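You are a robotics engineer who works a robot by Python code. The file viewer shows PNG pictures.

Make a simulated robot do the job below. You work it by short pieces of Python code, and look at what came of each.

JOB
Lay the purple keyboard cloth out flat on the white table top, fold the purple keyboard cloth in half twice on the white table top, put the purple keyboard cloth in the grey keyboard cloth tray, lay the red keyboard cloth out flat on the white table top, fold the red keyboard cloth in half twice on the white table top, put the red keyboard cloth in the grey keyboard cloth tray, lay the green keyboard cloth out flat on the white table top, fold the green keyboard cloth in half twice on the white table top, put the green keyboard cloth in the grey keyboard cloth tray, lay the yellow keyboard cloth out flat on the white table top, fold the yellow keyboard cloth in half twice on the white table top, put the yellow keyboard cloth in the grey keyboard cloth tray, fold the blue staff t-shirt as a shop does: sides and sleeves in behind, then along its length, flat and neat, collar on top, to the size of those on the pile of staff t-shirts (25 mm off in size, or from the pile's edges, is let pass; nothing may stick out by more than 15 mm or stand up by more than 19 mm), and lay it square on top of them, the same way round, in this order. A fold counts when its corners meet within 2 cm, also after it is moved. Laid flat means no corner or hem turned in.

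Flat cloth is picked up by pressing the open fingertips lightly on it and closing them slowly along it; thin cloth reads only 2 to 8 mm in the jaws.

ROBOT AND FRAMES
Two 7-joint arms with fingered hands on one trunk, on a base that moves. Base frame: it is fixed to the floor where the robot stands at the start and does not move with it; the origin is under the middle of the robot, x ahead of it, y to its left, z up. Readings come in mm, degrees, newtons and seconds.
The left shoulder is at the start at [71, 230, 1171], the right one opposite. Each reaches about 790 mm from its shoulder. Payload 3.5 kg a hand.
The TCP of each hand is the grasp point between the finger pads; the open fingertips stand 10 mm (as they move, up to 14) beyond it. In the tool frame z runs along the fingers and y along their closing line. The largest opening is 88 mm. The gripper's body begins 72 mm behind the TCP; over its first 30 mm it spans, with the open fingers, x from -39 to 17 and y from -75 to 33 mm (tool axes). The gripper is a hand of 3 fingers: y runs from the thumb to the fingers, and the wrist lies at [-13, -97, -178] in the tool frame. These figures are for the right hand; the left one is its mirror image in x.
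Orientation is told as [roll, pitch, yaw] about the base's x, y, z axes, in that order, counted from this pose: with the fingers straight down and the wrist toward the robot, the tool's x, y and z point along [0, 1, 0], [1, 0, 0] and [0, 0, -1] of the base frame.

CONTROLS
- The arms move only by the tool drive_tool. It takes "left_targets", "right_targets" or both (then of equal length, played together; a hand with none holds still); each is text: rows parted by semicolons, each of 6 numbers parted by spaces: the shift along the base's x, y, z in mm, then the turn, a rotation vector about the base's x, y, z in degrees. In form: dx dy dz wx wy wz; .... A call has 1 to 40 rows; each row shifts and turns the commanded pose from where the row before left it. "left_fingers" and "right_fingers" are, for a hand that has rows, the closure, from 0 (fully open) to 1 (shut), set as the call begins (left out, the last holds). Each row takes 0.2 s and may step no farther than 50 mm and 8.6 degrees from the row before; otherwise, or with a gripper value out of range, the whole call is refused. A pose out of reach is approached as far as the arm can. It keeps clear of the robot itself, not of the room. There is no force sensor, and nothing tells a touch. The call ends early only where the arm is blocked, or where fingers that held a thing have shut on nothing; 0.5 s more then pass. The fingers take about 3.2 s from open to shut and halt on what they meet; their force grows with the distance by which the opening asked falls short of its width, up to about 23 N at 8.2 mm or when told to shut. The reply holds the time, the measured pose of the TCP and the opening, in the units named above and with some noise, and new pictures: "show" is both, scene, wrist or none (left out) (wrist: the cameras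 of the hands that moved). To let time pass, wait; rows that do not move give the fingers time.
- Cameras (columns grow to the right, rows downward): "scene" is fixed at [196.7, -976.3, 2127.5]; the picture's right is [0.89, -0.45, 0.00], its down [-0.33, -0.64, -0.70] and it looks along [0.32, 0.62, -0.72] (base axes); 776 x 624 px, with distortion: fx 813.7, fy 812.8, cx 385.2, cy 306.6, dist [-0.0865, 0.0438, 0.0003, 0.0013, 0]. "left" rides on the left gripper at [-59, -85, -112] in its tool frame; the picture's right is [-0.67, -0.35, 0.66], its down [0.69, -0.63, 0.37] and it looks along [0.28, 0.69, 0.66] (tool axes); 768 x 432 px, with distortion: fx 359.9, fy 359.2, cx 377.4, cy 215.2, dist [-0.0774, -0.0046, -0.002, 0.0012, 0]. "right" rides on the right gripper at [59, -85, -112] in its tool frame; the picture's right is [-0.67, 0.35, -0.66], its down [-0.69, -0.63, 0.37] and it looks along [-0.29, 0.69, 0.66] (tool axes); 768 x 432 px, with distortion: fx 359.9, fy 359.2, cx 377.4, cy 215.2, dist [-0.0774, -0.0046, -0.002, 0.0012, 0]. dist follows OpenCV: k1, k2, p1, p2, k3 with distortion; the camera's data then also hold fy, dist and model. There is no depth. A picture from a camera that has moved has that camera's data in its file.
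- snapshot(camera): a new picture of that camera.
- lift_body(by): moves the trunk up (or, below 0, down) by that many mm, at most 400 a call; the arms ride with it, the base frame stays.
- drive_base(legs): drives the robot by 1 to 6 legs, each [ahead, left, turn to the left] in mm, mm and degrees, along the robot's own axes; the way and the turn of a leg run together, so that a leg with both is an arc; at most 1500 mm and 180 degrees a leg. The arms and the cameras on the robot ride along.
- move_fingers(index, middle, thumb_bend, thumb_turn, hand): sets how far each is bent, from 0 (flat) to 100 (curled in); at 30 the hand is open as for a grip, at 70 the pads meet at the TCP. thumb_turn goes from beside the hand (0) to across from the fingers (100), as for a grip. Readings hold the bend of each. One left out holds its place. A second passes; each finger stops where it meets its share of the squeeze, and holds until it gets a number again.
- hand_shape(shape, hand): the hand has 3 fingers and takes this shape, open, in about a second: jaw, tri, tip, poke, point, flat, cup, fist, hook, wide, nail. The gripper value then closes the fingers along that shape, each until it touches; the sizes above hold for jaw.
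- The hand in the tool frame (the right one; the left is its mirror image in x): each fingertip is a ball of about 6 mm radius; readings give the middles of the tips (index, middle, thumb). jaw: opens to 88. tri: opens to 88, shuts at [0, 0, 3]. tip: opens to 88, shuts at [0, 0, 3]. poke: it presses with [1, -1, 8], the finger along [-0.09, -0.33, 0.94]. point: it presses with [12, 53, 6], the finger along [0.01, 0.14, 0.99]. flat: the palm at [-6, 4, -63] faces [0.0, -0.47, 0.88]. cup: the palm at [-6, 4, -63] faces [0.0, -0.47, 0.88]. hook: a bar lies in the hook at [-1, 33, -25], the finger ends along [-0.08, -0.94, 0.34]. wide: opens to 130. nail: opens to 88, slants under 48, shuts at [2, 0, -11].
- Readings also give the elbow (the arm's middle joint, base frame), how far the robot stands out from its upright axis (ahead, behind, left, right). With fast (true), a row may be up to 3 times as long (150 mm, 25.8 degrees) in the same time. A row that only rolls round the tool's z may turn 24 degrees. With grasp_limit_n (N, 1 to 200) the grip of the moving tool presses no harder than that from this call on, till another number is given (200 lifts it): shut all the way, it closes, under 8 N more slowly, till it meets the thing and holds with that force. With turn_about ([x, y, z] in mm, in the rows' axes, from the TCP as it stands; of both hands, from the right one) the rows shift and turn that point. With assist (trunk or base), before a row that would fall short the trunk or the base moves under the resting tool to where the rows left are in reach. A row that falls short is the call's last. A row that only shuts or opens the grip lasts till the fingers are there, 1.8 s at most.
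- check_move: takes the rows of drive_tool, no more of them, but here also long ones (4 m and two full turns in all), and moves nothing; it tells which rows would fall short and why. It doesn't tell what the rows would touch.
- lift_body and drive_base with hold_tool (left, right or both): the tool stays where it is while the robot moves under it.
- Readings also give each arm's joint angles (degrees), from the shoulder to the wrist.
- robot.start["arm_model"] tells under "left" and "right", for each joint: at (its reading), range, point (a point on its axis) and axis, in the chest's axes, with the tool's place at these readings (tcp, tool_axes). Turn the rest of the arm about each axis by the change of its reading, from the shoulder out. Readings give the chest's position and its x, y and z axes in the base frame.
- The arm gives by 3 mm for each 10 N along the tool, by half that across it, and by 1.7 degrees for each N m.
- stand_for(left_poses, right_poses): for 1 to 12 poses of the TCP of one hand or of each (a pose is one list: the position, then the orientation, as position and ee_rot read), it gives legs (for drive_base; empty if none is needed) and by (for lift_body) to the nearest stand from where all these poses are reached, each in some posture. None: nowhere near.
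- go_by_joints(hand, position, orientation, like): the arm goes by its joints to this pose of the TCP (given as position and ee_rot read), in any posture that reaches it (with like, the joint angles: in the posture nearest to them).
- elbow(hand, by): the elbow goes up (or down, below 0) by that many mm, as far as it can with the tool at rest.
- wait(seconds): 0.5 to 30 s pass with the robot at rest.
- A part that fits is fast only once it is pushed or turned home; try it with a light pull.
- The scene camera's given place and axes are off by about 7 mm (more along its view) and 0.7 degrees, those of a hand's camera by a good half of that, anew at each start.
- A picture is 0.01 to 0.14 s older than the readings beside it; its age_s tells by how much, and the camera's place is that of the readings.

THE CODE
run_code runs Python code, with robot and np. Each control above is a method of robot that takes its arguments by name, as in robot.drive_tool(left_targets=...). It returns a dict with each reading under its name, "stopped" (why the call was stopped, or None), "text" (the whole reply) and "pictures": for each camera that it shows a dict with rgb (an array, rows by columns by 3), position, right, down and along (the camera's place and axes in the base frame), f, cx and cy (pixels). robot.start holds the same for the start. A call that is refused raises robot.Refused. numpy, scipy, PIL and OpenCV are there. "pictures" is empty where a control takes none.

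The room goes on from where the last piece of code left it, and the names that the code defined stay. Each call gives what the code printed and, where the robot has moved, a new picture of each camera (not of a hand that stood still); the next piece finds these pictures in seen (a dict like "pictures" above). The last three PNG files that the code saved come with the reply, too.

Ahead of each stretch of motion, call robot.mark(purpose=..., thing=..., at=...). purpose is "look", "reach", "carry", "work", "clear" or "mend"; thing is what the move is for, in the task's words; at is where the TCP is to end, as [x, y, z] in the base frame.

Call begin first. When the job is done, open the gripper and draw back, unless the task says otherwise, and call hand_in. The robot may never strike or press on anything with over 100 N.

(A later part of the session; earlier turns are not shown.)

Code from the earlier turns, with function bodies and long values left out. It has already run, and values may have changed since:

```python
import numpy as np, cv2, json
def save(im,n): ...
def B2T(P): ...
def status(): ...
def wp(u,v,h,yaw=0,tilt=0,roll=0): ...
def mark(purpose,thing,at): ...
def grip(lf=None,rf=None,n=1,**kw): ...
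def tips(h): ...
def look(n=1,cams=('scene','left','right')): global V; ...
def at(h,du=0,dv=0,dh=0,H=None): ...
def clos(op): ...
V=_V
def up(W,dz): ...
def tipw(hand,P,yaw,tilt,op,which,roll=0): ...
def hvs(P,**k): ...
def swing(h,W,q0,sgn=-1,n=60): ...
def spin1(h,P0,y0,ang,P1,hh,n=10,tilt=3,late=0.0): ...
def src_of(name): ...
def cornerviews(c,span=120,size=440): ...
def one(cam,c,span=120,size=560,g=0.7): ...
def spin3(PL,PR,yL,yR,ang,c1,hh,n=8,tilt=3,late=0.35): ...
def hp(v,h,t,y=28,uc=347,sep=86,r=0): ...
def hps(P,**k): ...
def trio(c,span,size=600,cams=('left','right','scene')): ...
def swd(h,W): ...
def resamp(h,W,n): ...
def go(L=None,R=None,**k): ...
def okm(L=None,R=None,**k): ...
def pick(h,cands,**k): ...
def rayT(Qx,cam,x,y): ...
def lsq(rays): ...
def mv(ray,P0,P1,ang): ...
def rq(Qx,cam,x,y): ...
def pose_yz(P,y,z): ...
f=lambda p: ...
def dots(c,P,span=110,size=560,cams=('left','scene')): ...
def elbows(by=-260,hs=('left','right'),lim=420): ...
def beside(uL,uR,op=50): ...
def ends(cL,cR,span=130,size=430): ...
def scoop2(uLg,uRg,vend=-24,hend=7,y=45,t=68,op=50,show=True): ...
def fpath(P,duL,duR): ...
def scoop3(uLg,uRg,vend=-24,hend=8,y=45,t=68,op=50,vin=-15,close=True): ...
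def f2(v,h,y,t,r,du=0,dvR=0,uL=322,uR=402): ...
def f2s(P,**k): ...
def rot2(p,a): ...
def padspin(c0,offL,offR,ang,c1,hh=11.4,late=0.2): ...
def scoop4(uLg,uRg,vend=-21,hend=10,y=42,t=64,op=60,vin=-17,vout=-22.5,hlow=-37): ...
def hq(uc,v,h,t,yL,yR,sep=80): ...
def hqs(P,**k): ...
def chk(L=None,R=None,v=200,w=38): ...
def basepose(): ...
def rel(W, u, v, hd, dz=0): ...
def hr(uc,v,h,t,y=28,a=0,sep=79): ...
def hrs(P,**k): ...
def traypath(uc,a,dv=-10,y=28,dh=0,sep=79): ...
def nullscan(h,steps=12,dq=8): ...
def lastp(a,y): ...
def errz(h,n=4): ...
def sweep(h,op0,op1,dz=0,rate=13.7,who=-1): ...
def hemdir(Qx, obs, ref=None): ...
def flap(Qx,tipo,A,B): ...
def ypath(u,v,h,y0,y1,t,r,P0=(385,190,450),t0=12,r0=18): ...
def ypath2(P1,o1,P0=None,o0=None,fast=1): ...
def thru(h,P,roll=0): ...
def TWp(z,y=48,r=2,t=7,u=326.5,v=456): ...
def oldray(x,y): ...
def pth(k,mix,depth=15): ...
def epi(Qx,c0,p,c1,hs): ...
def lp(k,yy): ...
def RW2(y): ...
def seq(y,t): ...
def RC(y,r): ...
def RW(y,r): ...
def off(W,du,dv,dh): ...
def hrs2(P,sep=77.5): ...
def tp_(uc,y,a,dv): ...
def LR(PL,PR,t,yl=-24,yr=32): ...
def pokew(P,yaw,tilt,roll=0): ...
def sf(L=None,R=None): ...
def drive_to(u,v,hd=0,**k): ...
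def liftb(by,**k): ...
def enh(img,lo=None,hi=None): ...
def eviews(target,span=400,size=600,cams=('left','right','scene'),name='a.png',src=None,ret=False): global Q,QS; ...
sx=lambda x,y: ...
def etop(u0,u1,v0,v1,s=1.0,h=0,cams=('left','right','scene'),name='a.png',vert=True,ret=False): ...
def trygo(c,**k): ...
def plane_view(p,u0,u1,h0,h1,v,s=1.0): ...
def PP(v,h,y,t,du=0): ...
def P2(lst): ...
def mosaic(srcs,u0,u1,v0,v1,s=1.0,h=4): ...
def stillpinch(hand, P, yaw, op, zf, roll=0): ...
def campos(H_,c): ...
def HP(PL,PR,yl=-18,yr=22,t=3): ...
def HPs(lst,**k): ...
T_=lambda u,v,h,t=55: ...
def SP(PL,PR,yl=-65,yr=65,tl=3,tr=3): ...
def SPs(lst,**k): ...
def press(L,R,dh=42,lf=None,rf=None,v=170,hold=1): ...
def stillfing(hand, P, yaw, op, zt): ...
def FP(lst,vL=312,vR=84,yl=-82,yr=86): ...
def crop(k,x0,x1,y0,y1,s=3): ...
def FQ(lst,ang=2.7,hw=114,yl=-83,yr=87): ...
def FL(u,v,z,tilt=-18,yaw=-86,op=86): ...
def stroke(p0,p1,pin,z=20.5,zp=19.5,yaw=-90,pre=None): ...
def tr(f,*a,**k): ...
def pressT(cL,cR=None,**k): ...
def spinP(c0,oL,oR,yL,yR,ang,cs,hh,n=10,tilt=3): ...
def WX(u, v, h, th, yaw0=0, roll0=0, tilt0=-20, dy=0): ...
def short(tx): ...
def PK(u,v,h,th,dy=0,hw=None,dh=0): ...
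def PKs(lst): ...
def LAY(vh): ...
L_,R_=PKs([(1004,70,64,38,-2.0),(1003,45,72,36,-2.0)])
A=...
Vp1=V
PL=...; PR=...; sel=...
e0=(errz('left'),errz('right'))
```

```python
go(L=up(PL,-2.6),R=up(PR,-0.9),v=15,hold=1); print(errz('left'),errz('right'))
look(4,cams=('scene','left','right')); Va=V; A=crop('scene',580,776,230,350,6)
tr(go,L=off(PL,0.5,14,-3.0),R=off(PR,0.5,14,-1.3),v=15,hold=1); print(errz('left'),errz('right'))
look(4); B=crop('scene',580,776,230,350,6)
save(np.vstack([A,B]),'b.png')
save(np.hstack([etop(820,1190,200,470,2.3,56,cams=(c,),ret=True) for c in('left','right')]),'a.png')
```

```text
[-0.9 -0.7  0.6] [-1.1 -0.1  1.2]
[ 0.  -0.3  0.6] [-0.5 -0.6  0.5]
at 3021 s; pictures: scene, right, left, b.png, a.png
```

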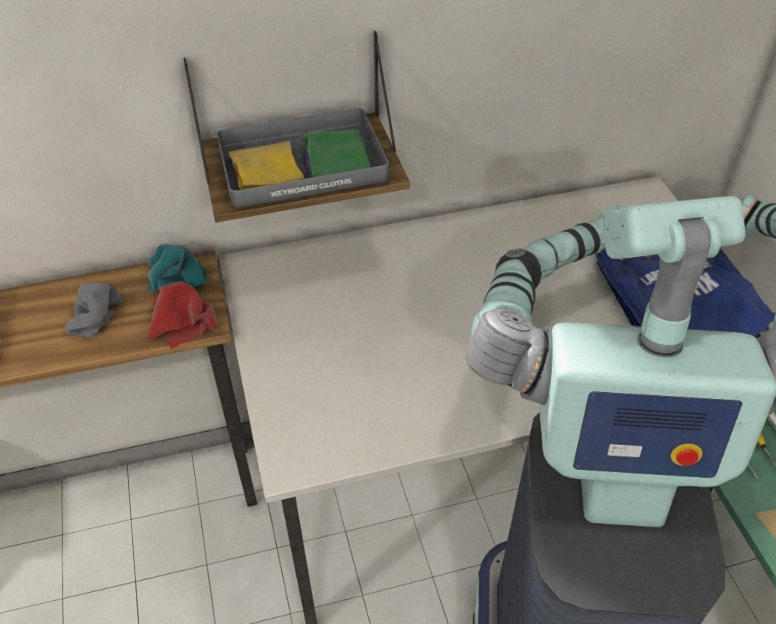

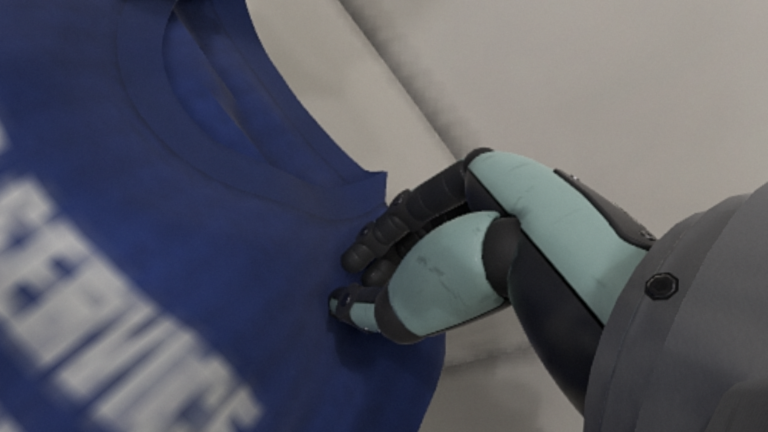

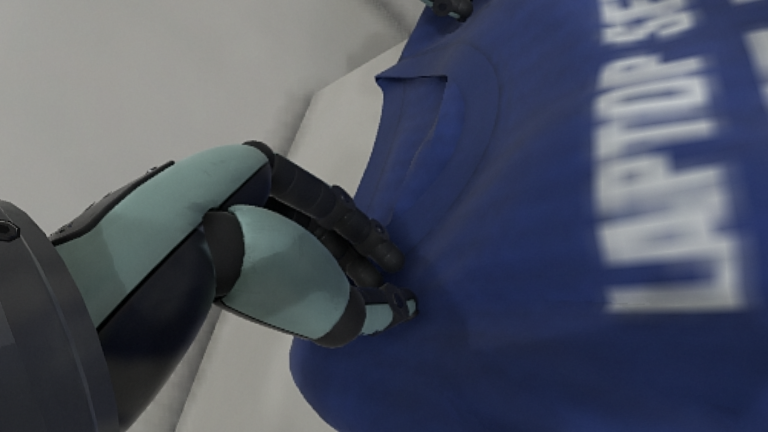

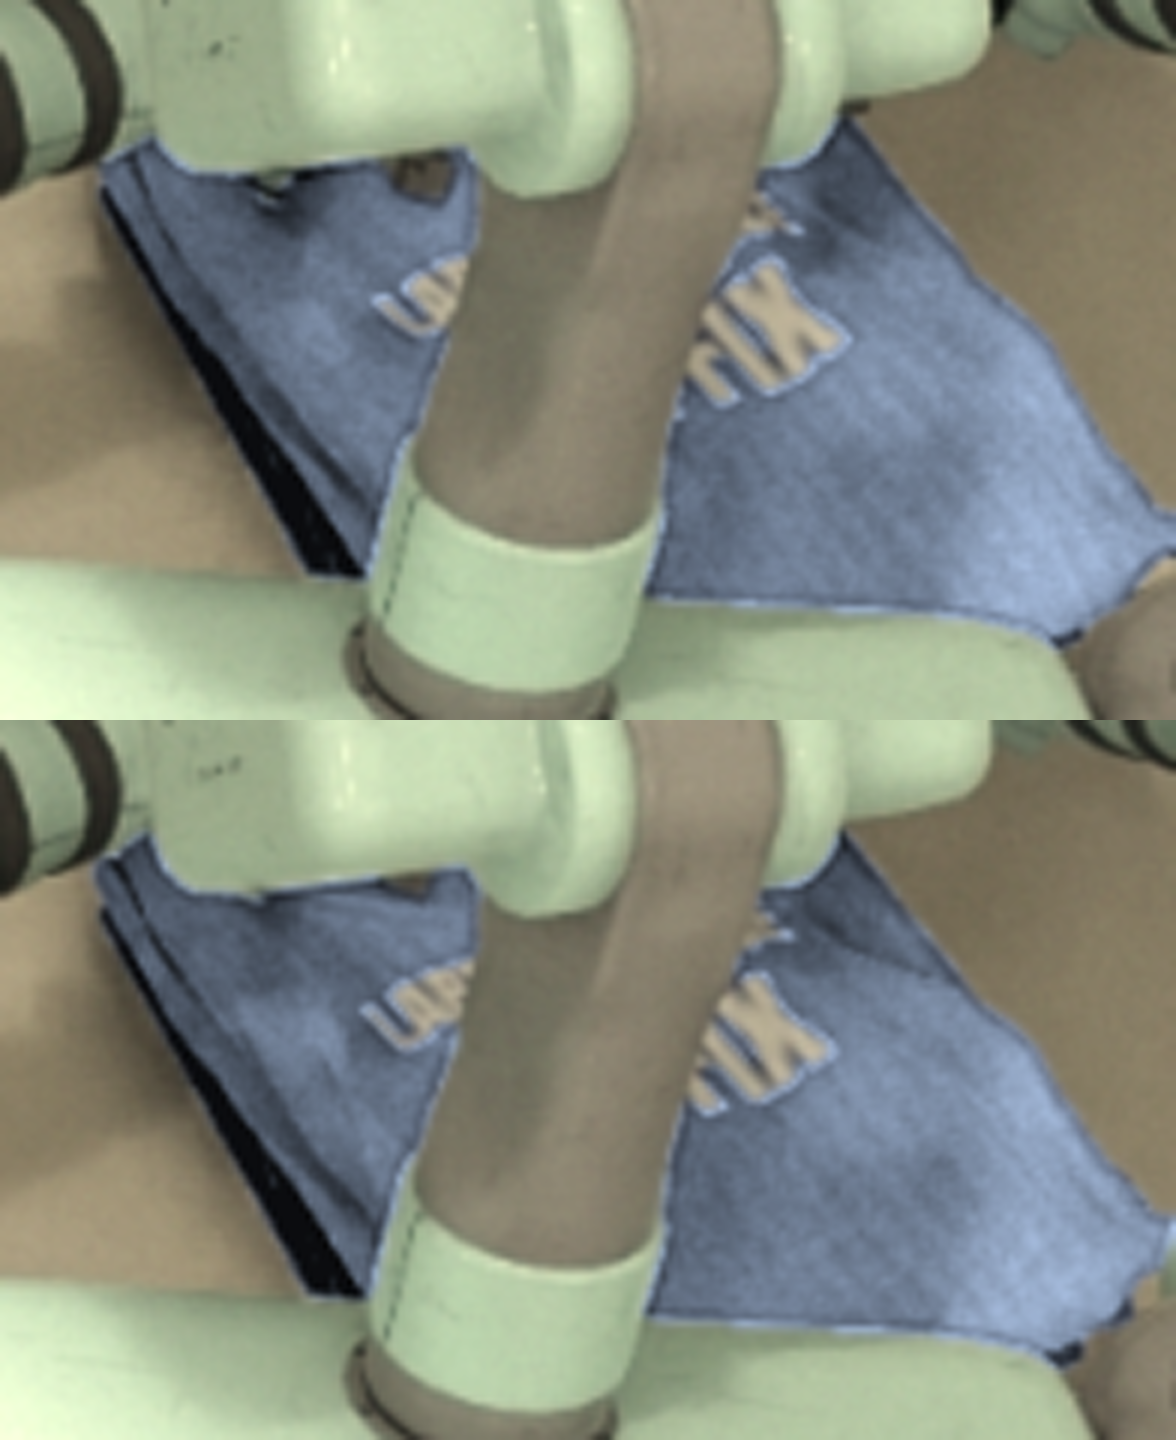

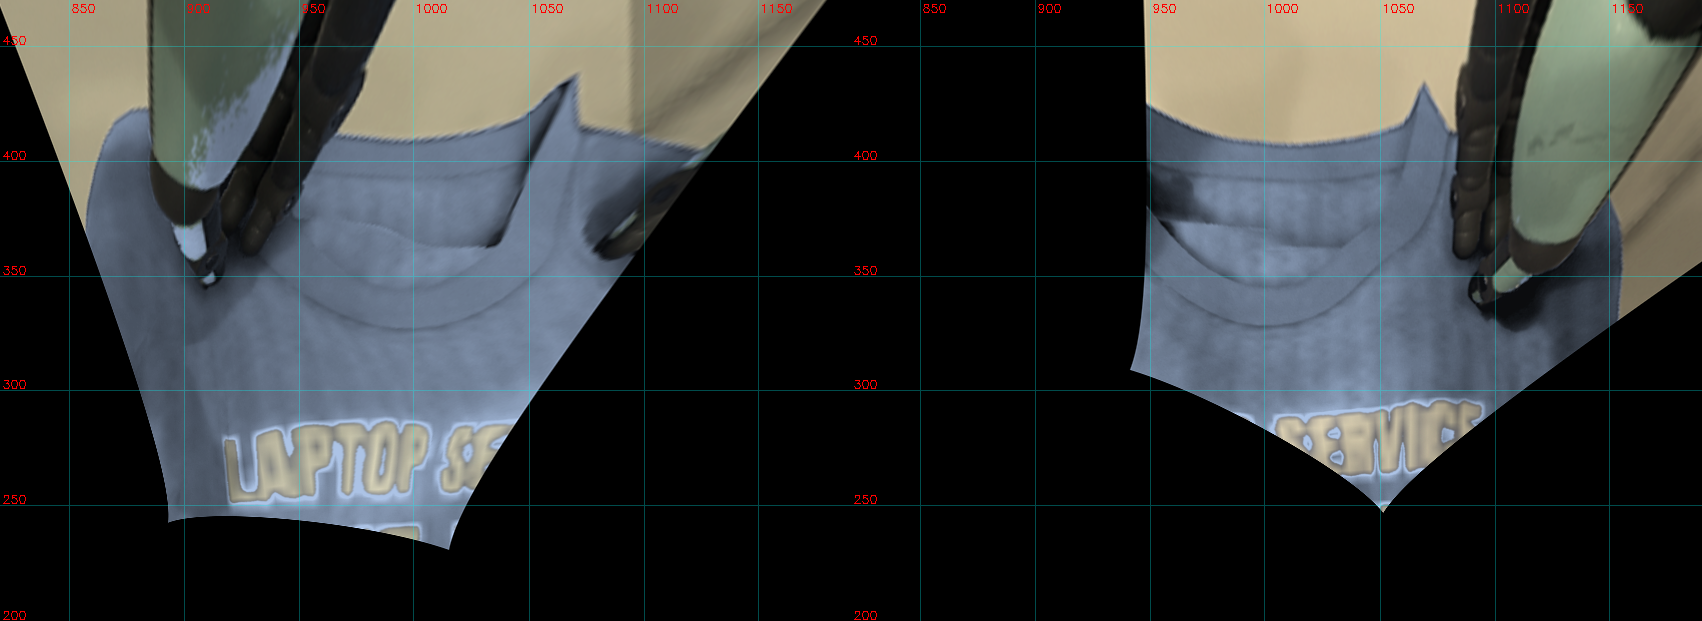

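```python
tr(go,L=[off(PL,0.5,14,-3.8),off(PL,1,27,-4.8)],R=[off(PR,0.5,14,-2.3),off(PR,1,27,-3.3)],v=15,hold=1); print(errz('left'),errz('right'))
go(L=at('left',dh=45),R=at('right',dh=45),v=70,hold=1)
look(2); Vp4=V; A=np.hstack([etop(820,1190,200,470,2.3,56,cams=(c,),ret=True) for c in('left','right')])
mark('reach','blue staff t-shirt',(1080,105,60))
trygo([([wp(905,120,135,yl,5,0)],[wp(1105,112,135,yr,5,0)]) for yl,yr in((-30,15),(-40,20),(-50,25))],lf=clos(40),rf=clos(40),v=150,hold=1)
status(); look(3); Vp5=V
for c in('left','right'): print(B2T(V[c]['position']).round(0),B2T(Vp4[c]['position']).round(0))
save(A,'b.png')
save(np.hstack([etop(820,1190,30,470,2.3,52,cams=(c,),ret=True) for c in('left','right')]),'a.png')
```

```text
[-0.1  0.1  0.7] [-0.7 -0.   1. ]
left T [905.1 120.2 135.1] ytr [-30.3   5.3   0. ] open 39.0 err [0.1 0.2 0.1] elbow [592.4 166.7 240. ] q [  81.    3.  -64.   98.   74. -132.  132.]
right T [1103.9  111.6  134.9] ytr [14.8  4.9  0.1] open 38.7 err [-1.1 -0.4 -0.1] elbow [1137.4 -236.4  464. ] q [ 133.   97. -149.  113.  -59.   18.  146.]
t 3028.1 base [ 610.7 -218.4] -20.6 chest [ 618.9 -192.7  339.8] bow 10.2 [-199.0, 256.0] stopped None
[908.   4. 242.] [893. 265. 204.]
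[1072.    4.  242.] [1056.  267.  206.]
at 3028 s; pictures: scene, right, left, b.png, a.png
```

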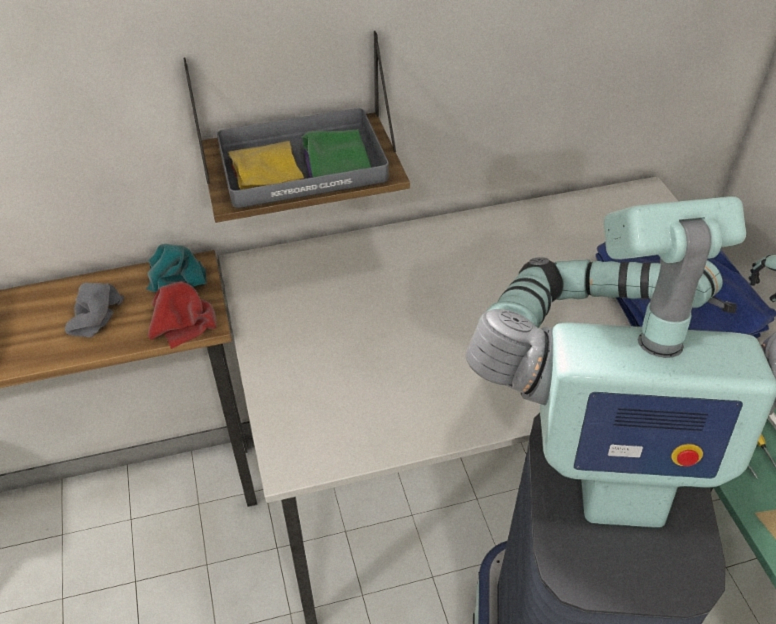

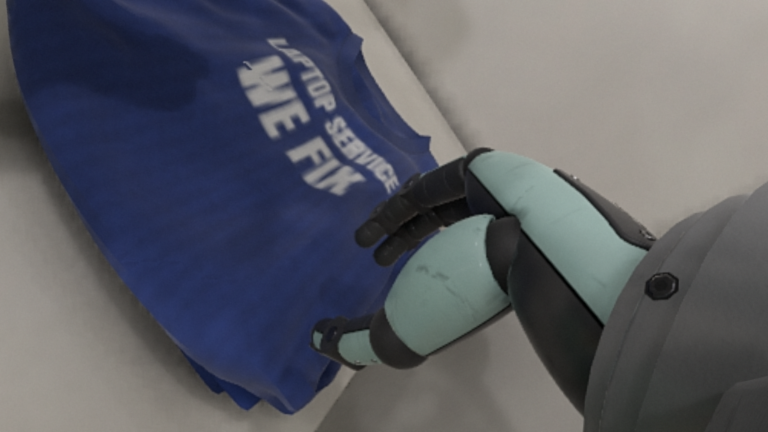

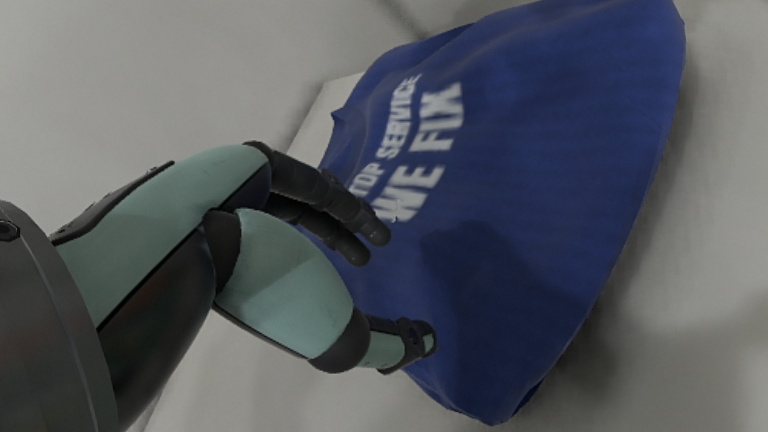

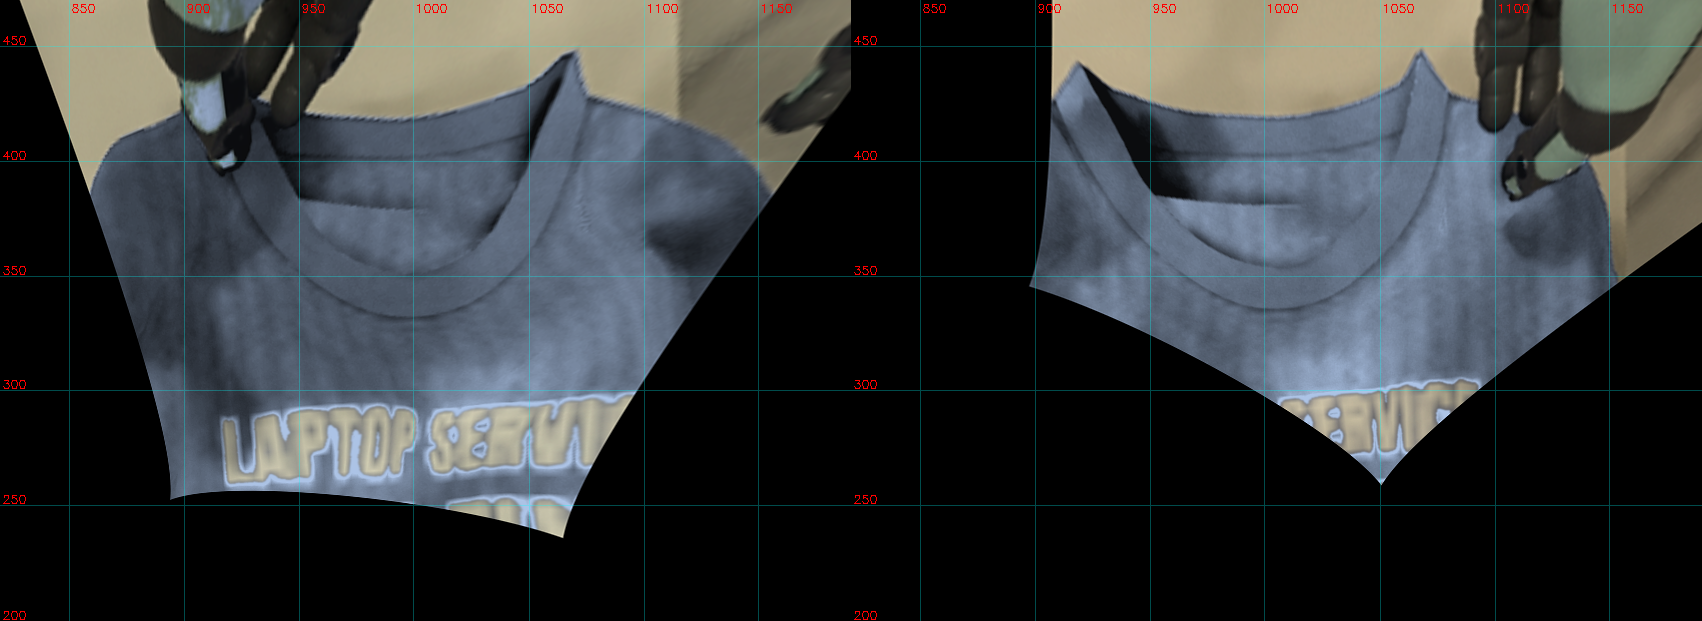

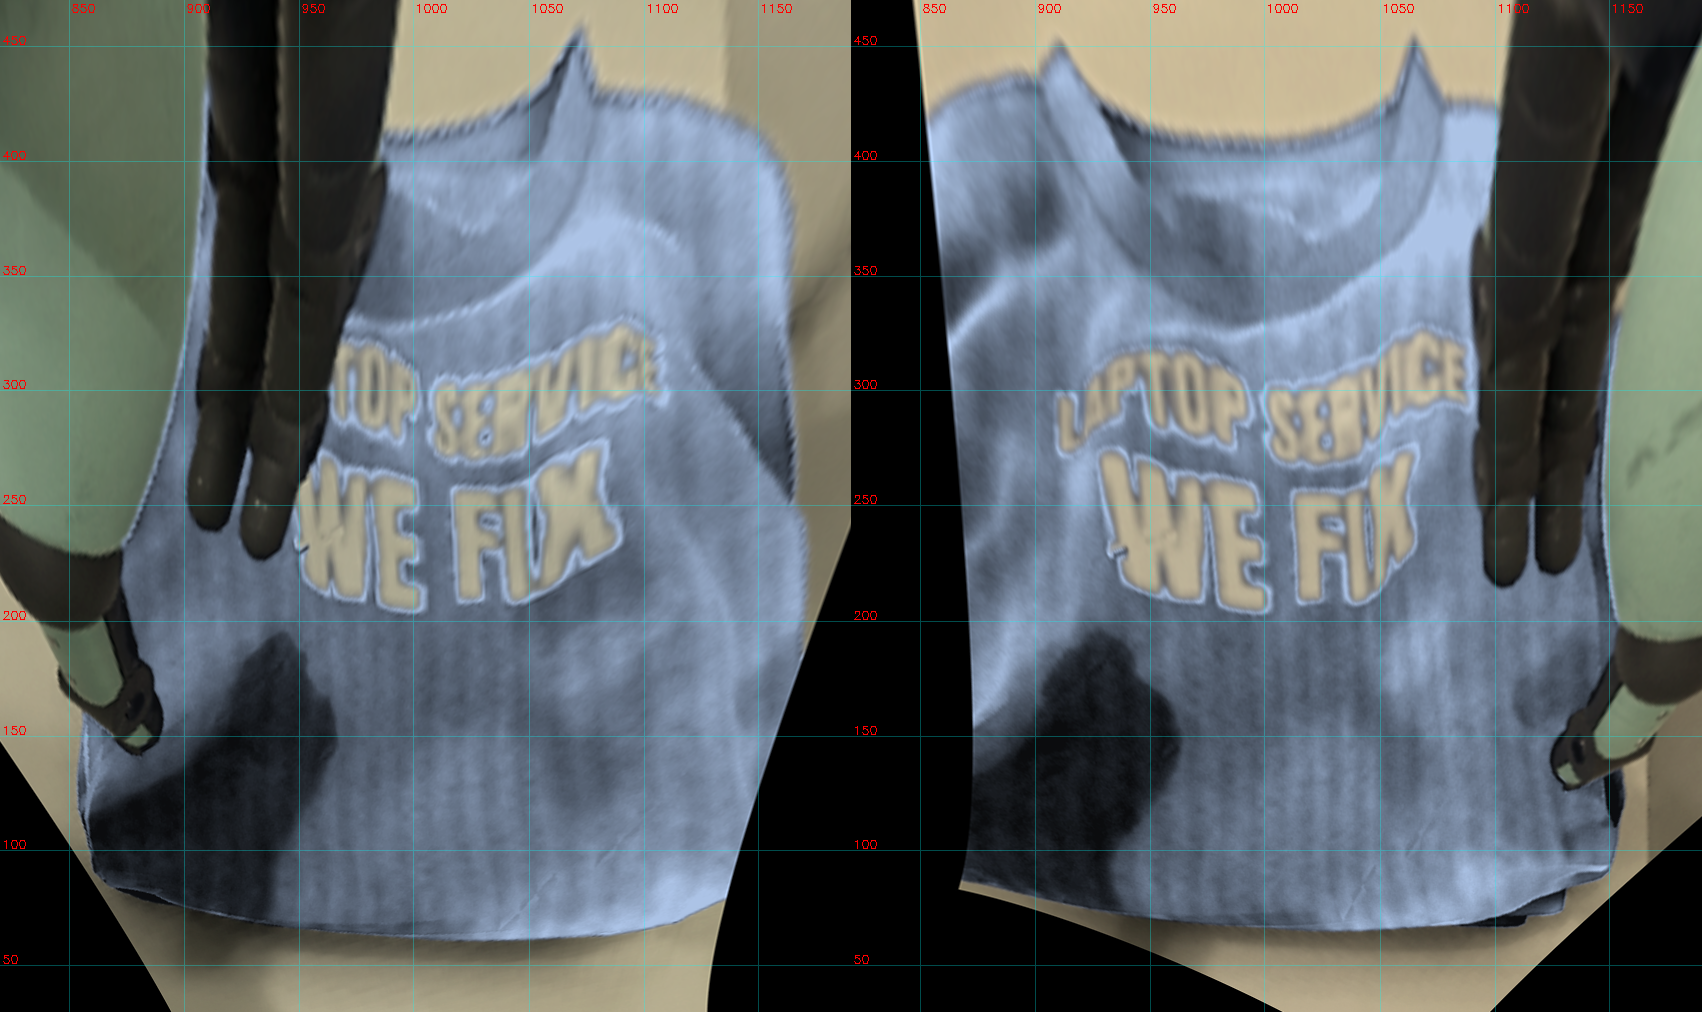

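```python
mark('mend','blue staff t-shirt',(1078,108,50))
def flatpose(hand,u,v,z,yaw,op,roll=0):
    # both sides' tips at height z, TCP over (u,v)
    G0,G1,t=stillpinch(hand,(0,0,z),yaw,op,z); return wp(u,v,B2T(G0[0])[2],yaw,t,roll)
sel=None
for yl in(-8,-15,-22):
    QL=lambda z,yl=yl: flatpose('left',932,114,z,yl,36); QR=lambda z: flatpose('right',1078,109,z,0,36)
    ok,n,tx=chk([QL(75),QL(42),off(QL(60),0,-30,0)],[QR(75),QR(42),off(QR(60),0,-30,0)],120); print(yl,ok,'' if ok else short(tx))
    if ok: sel=yl; break
assert sel is not None
go(L=[QL(80),QL(54)],R=[QR(80),QR(54)],lf=clos(36),rf=clos(36),v=[110,50],hold=1)
b=np.array([errz('left')[2],errz('right')[2]]); z=np.array([54.,54.]); print(b)
for i in range(5):
    e=np.array([errz('left')[2],errz('right')[2]])-b; todo=e<0.7
    if not todo.any(): break
    z=z-3*todo; go(L=QL(z[0]),R=QR(z[1]),v=20)
    print(z,(np.array([errz('left')[2],errz('right')[2]])-b).round(1),tips('left')[:,2],tips('right')[:,2])
look(2); save(np.hstack([eviews((932,100,45),span=200,size=800,cams=('left',),ret=True),eviews((1078,95,45),span=200,size=800,cams=('right',),ret=True)]),'a.png')
```

```text
-8 True 
[0.5 2. ]
[51. 51.] [0.7 1.2] [52.  51.7 51.9] [55.1 54.5 52.9]
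at 3033 s; pictures: scene, right, left, a.png
```

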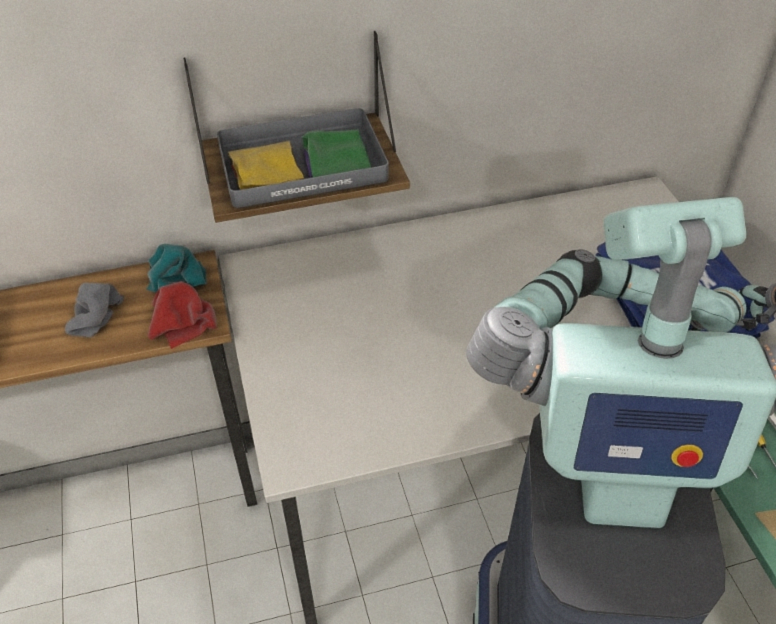

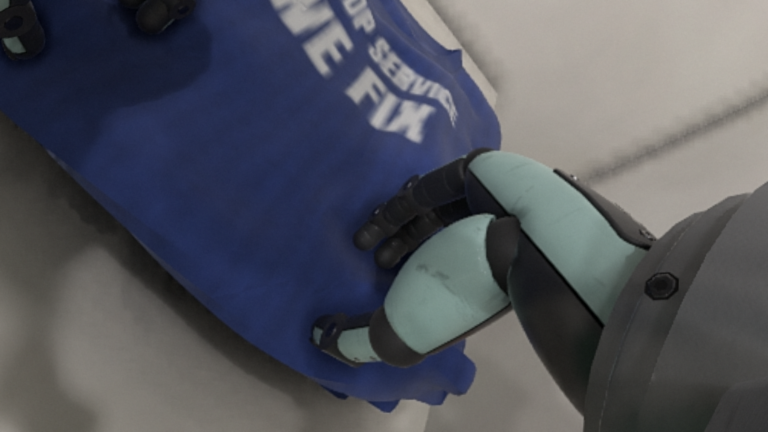

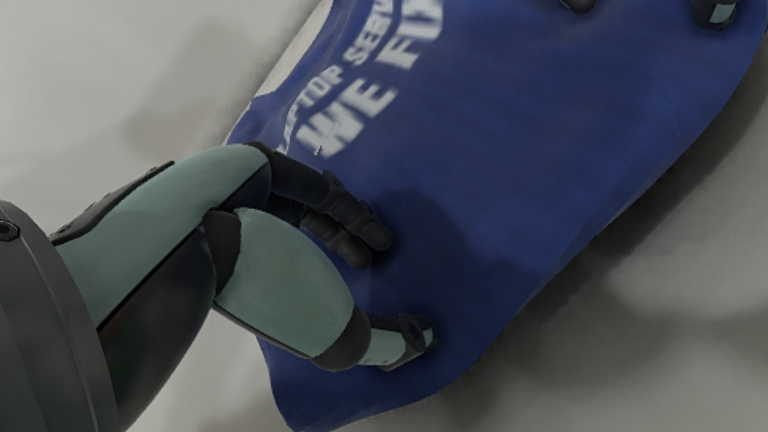

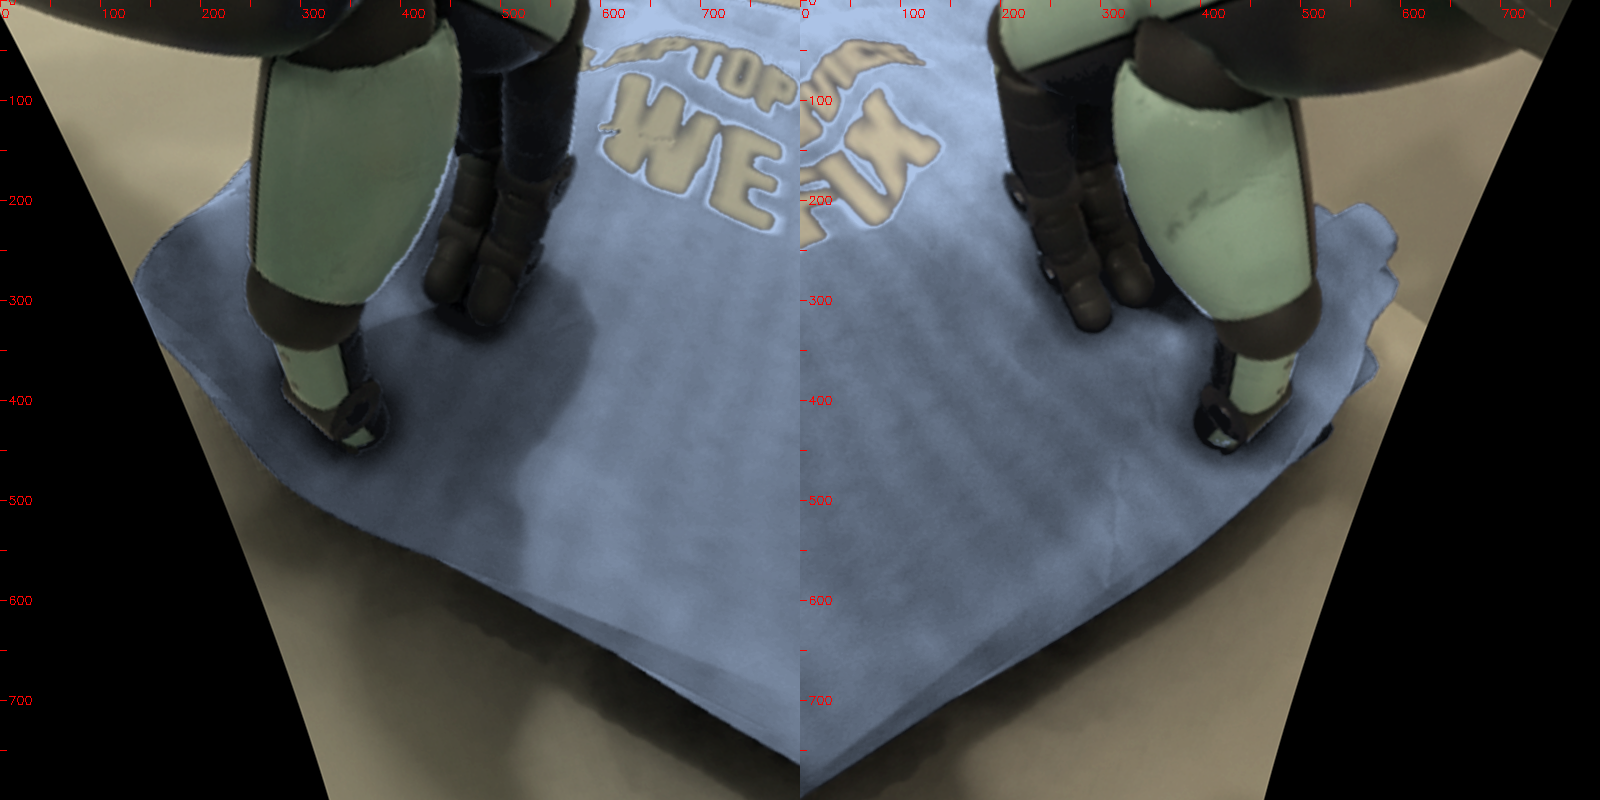

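```python
go(L=QL(52.6),R=QR(55.8),v=20); print(errz('left'),errz('right'))
tr(grip,1.0,1.0,9); print(tips('left'),tips('right'),errz('left'),errz('right'))
look(1); A=np.hstack([eviews((932,105,55),span=200,size=700,cams=('left',),ret=True),eviews((1078,100,55),span=200,size=700,cams=('right',),ret=True)])
tr(go,L=at('left',0,-4,14),R=at('right',0,-4,13),v=25,hold=1)
look(2); B=np.hstack([eviews((932,105,55),span=200,size=700,cams=('left',),ret=True),eviews((1078,100,55),span=200,size=700,cams=('right',),ret=True)])
print(tips('left'),tips('right')); save(np.vstack([A,B]),'a.png')
```

```text
[-0.   0.1  0.1] [-1.6 -1.   1.2]
[[939.6 120.3  52.4]
 [923.4 121.8  53.6]
 [933.5 109.9  54.2]] [[1069.9  111.6   55.2]
 [1083.8  115.2   57.5]
 [1076.7   98.2   55.6]] [0.3 0.4 0.5] [-1.8 -1.3  1. ]
[[939.1 115.9  66.1]
 [922.5 116.3  67.6]
 [933.  105.5  67.9]] [[1070.2  108.1   67.1]
 [1084.1  111.7   69.4]
 [1076.9   96.1   68.5]]
at 3041 s; pictures: scene, right, left, a.png
```

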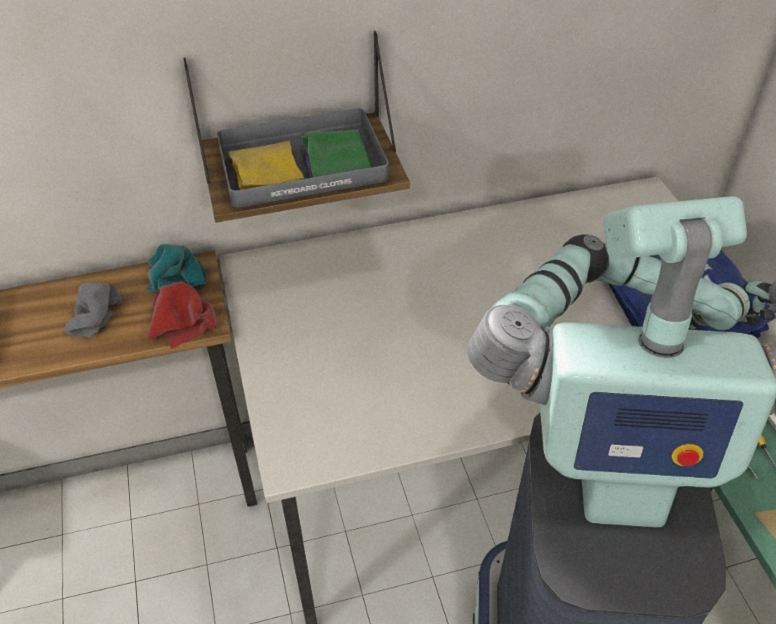

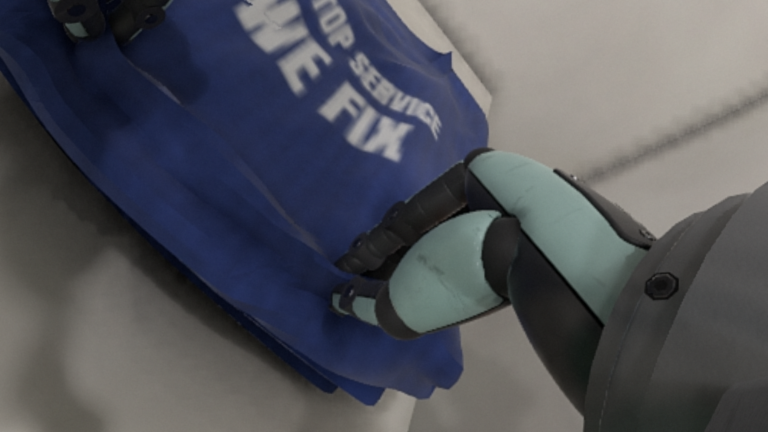

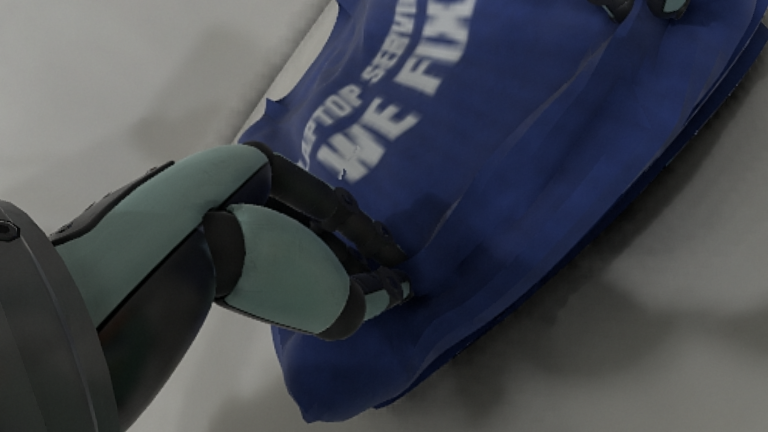

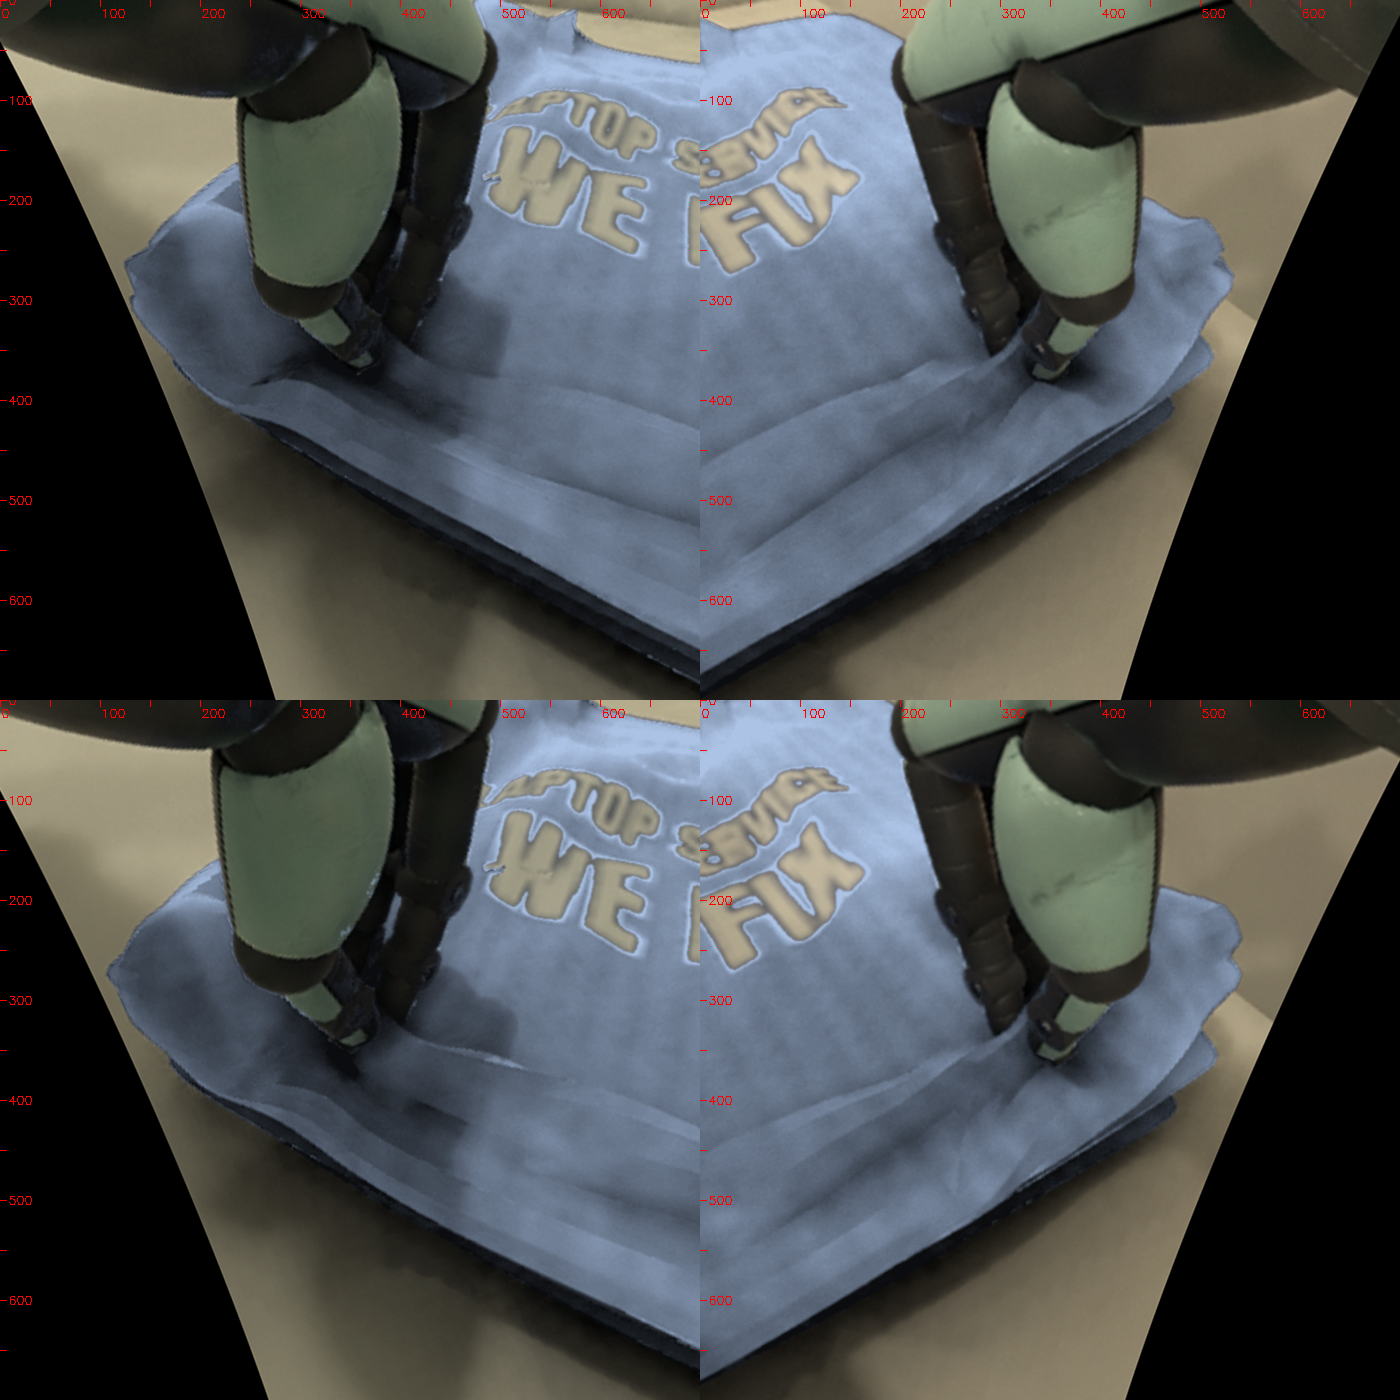

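```python
A=np.hstack([etop(850,1170,40,470,2.0,54,cams=(c,),ret=True) for c in('left','right')])
tr(go,L=at('left',0,-20,-2),R=at('right',0,-20,-2),v=20,hold=1)
look(3); B=np.hstack([etop(850,1170,40,470,2.0,54,cams=(c,),ret=True) for c in('left','right')])
for c in('left','right'): print(B2T(V[c]['position']).round(0))
print(tips('left'),tips('right')); save(A,'a.png'); save(B,'b.png')
```

```text
[979. -11. 179.]
[1019.   -6.  180.]
[[939.3  96.1  63.9]
 [922.6  96.5  65.4]
 [933.1  85.7  65.7]] [[1070.7   88.9   64.7]
 [1084.6   92.5   66.9]
 [1077.3   76.9   66. ]]
at 3044 s; pictures: scene, right, left, a.png, b.png
```

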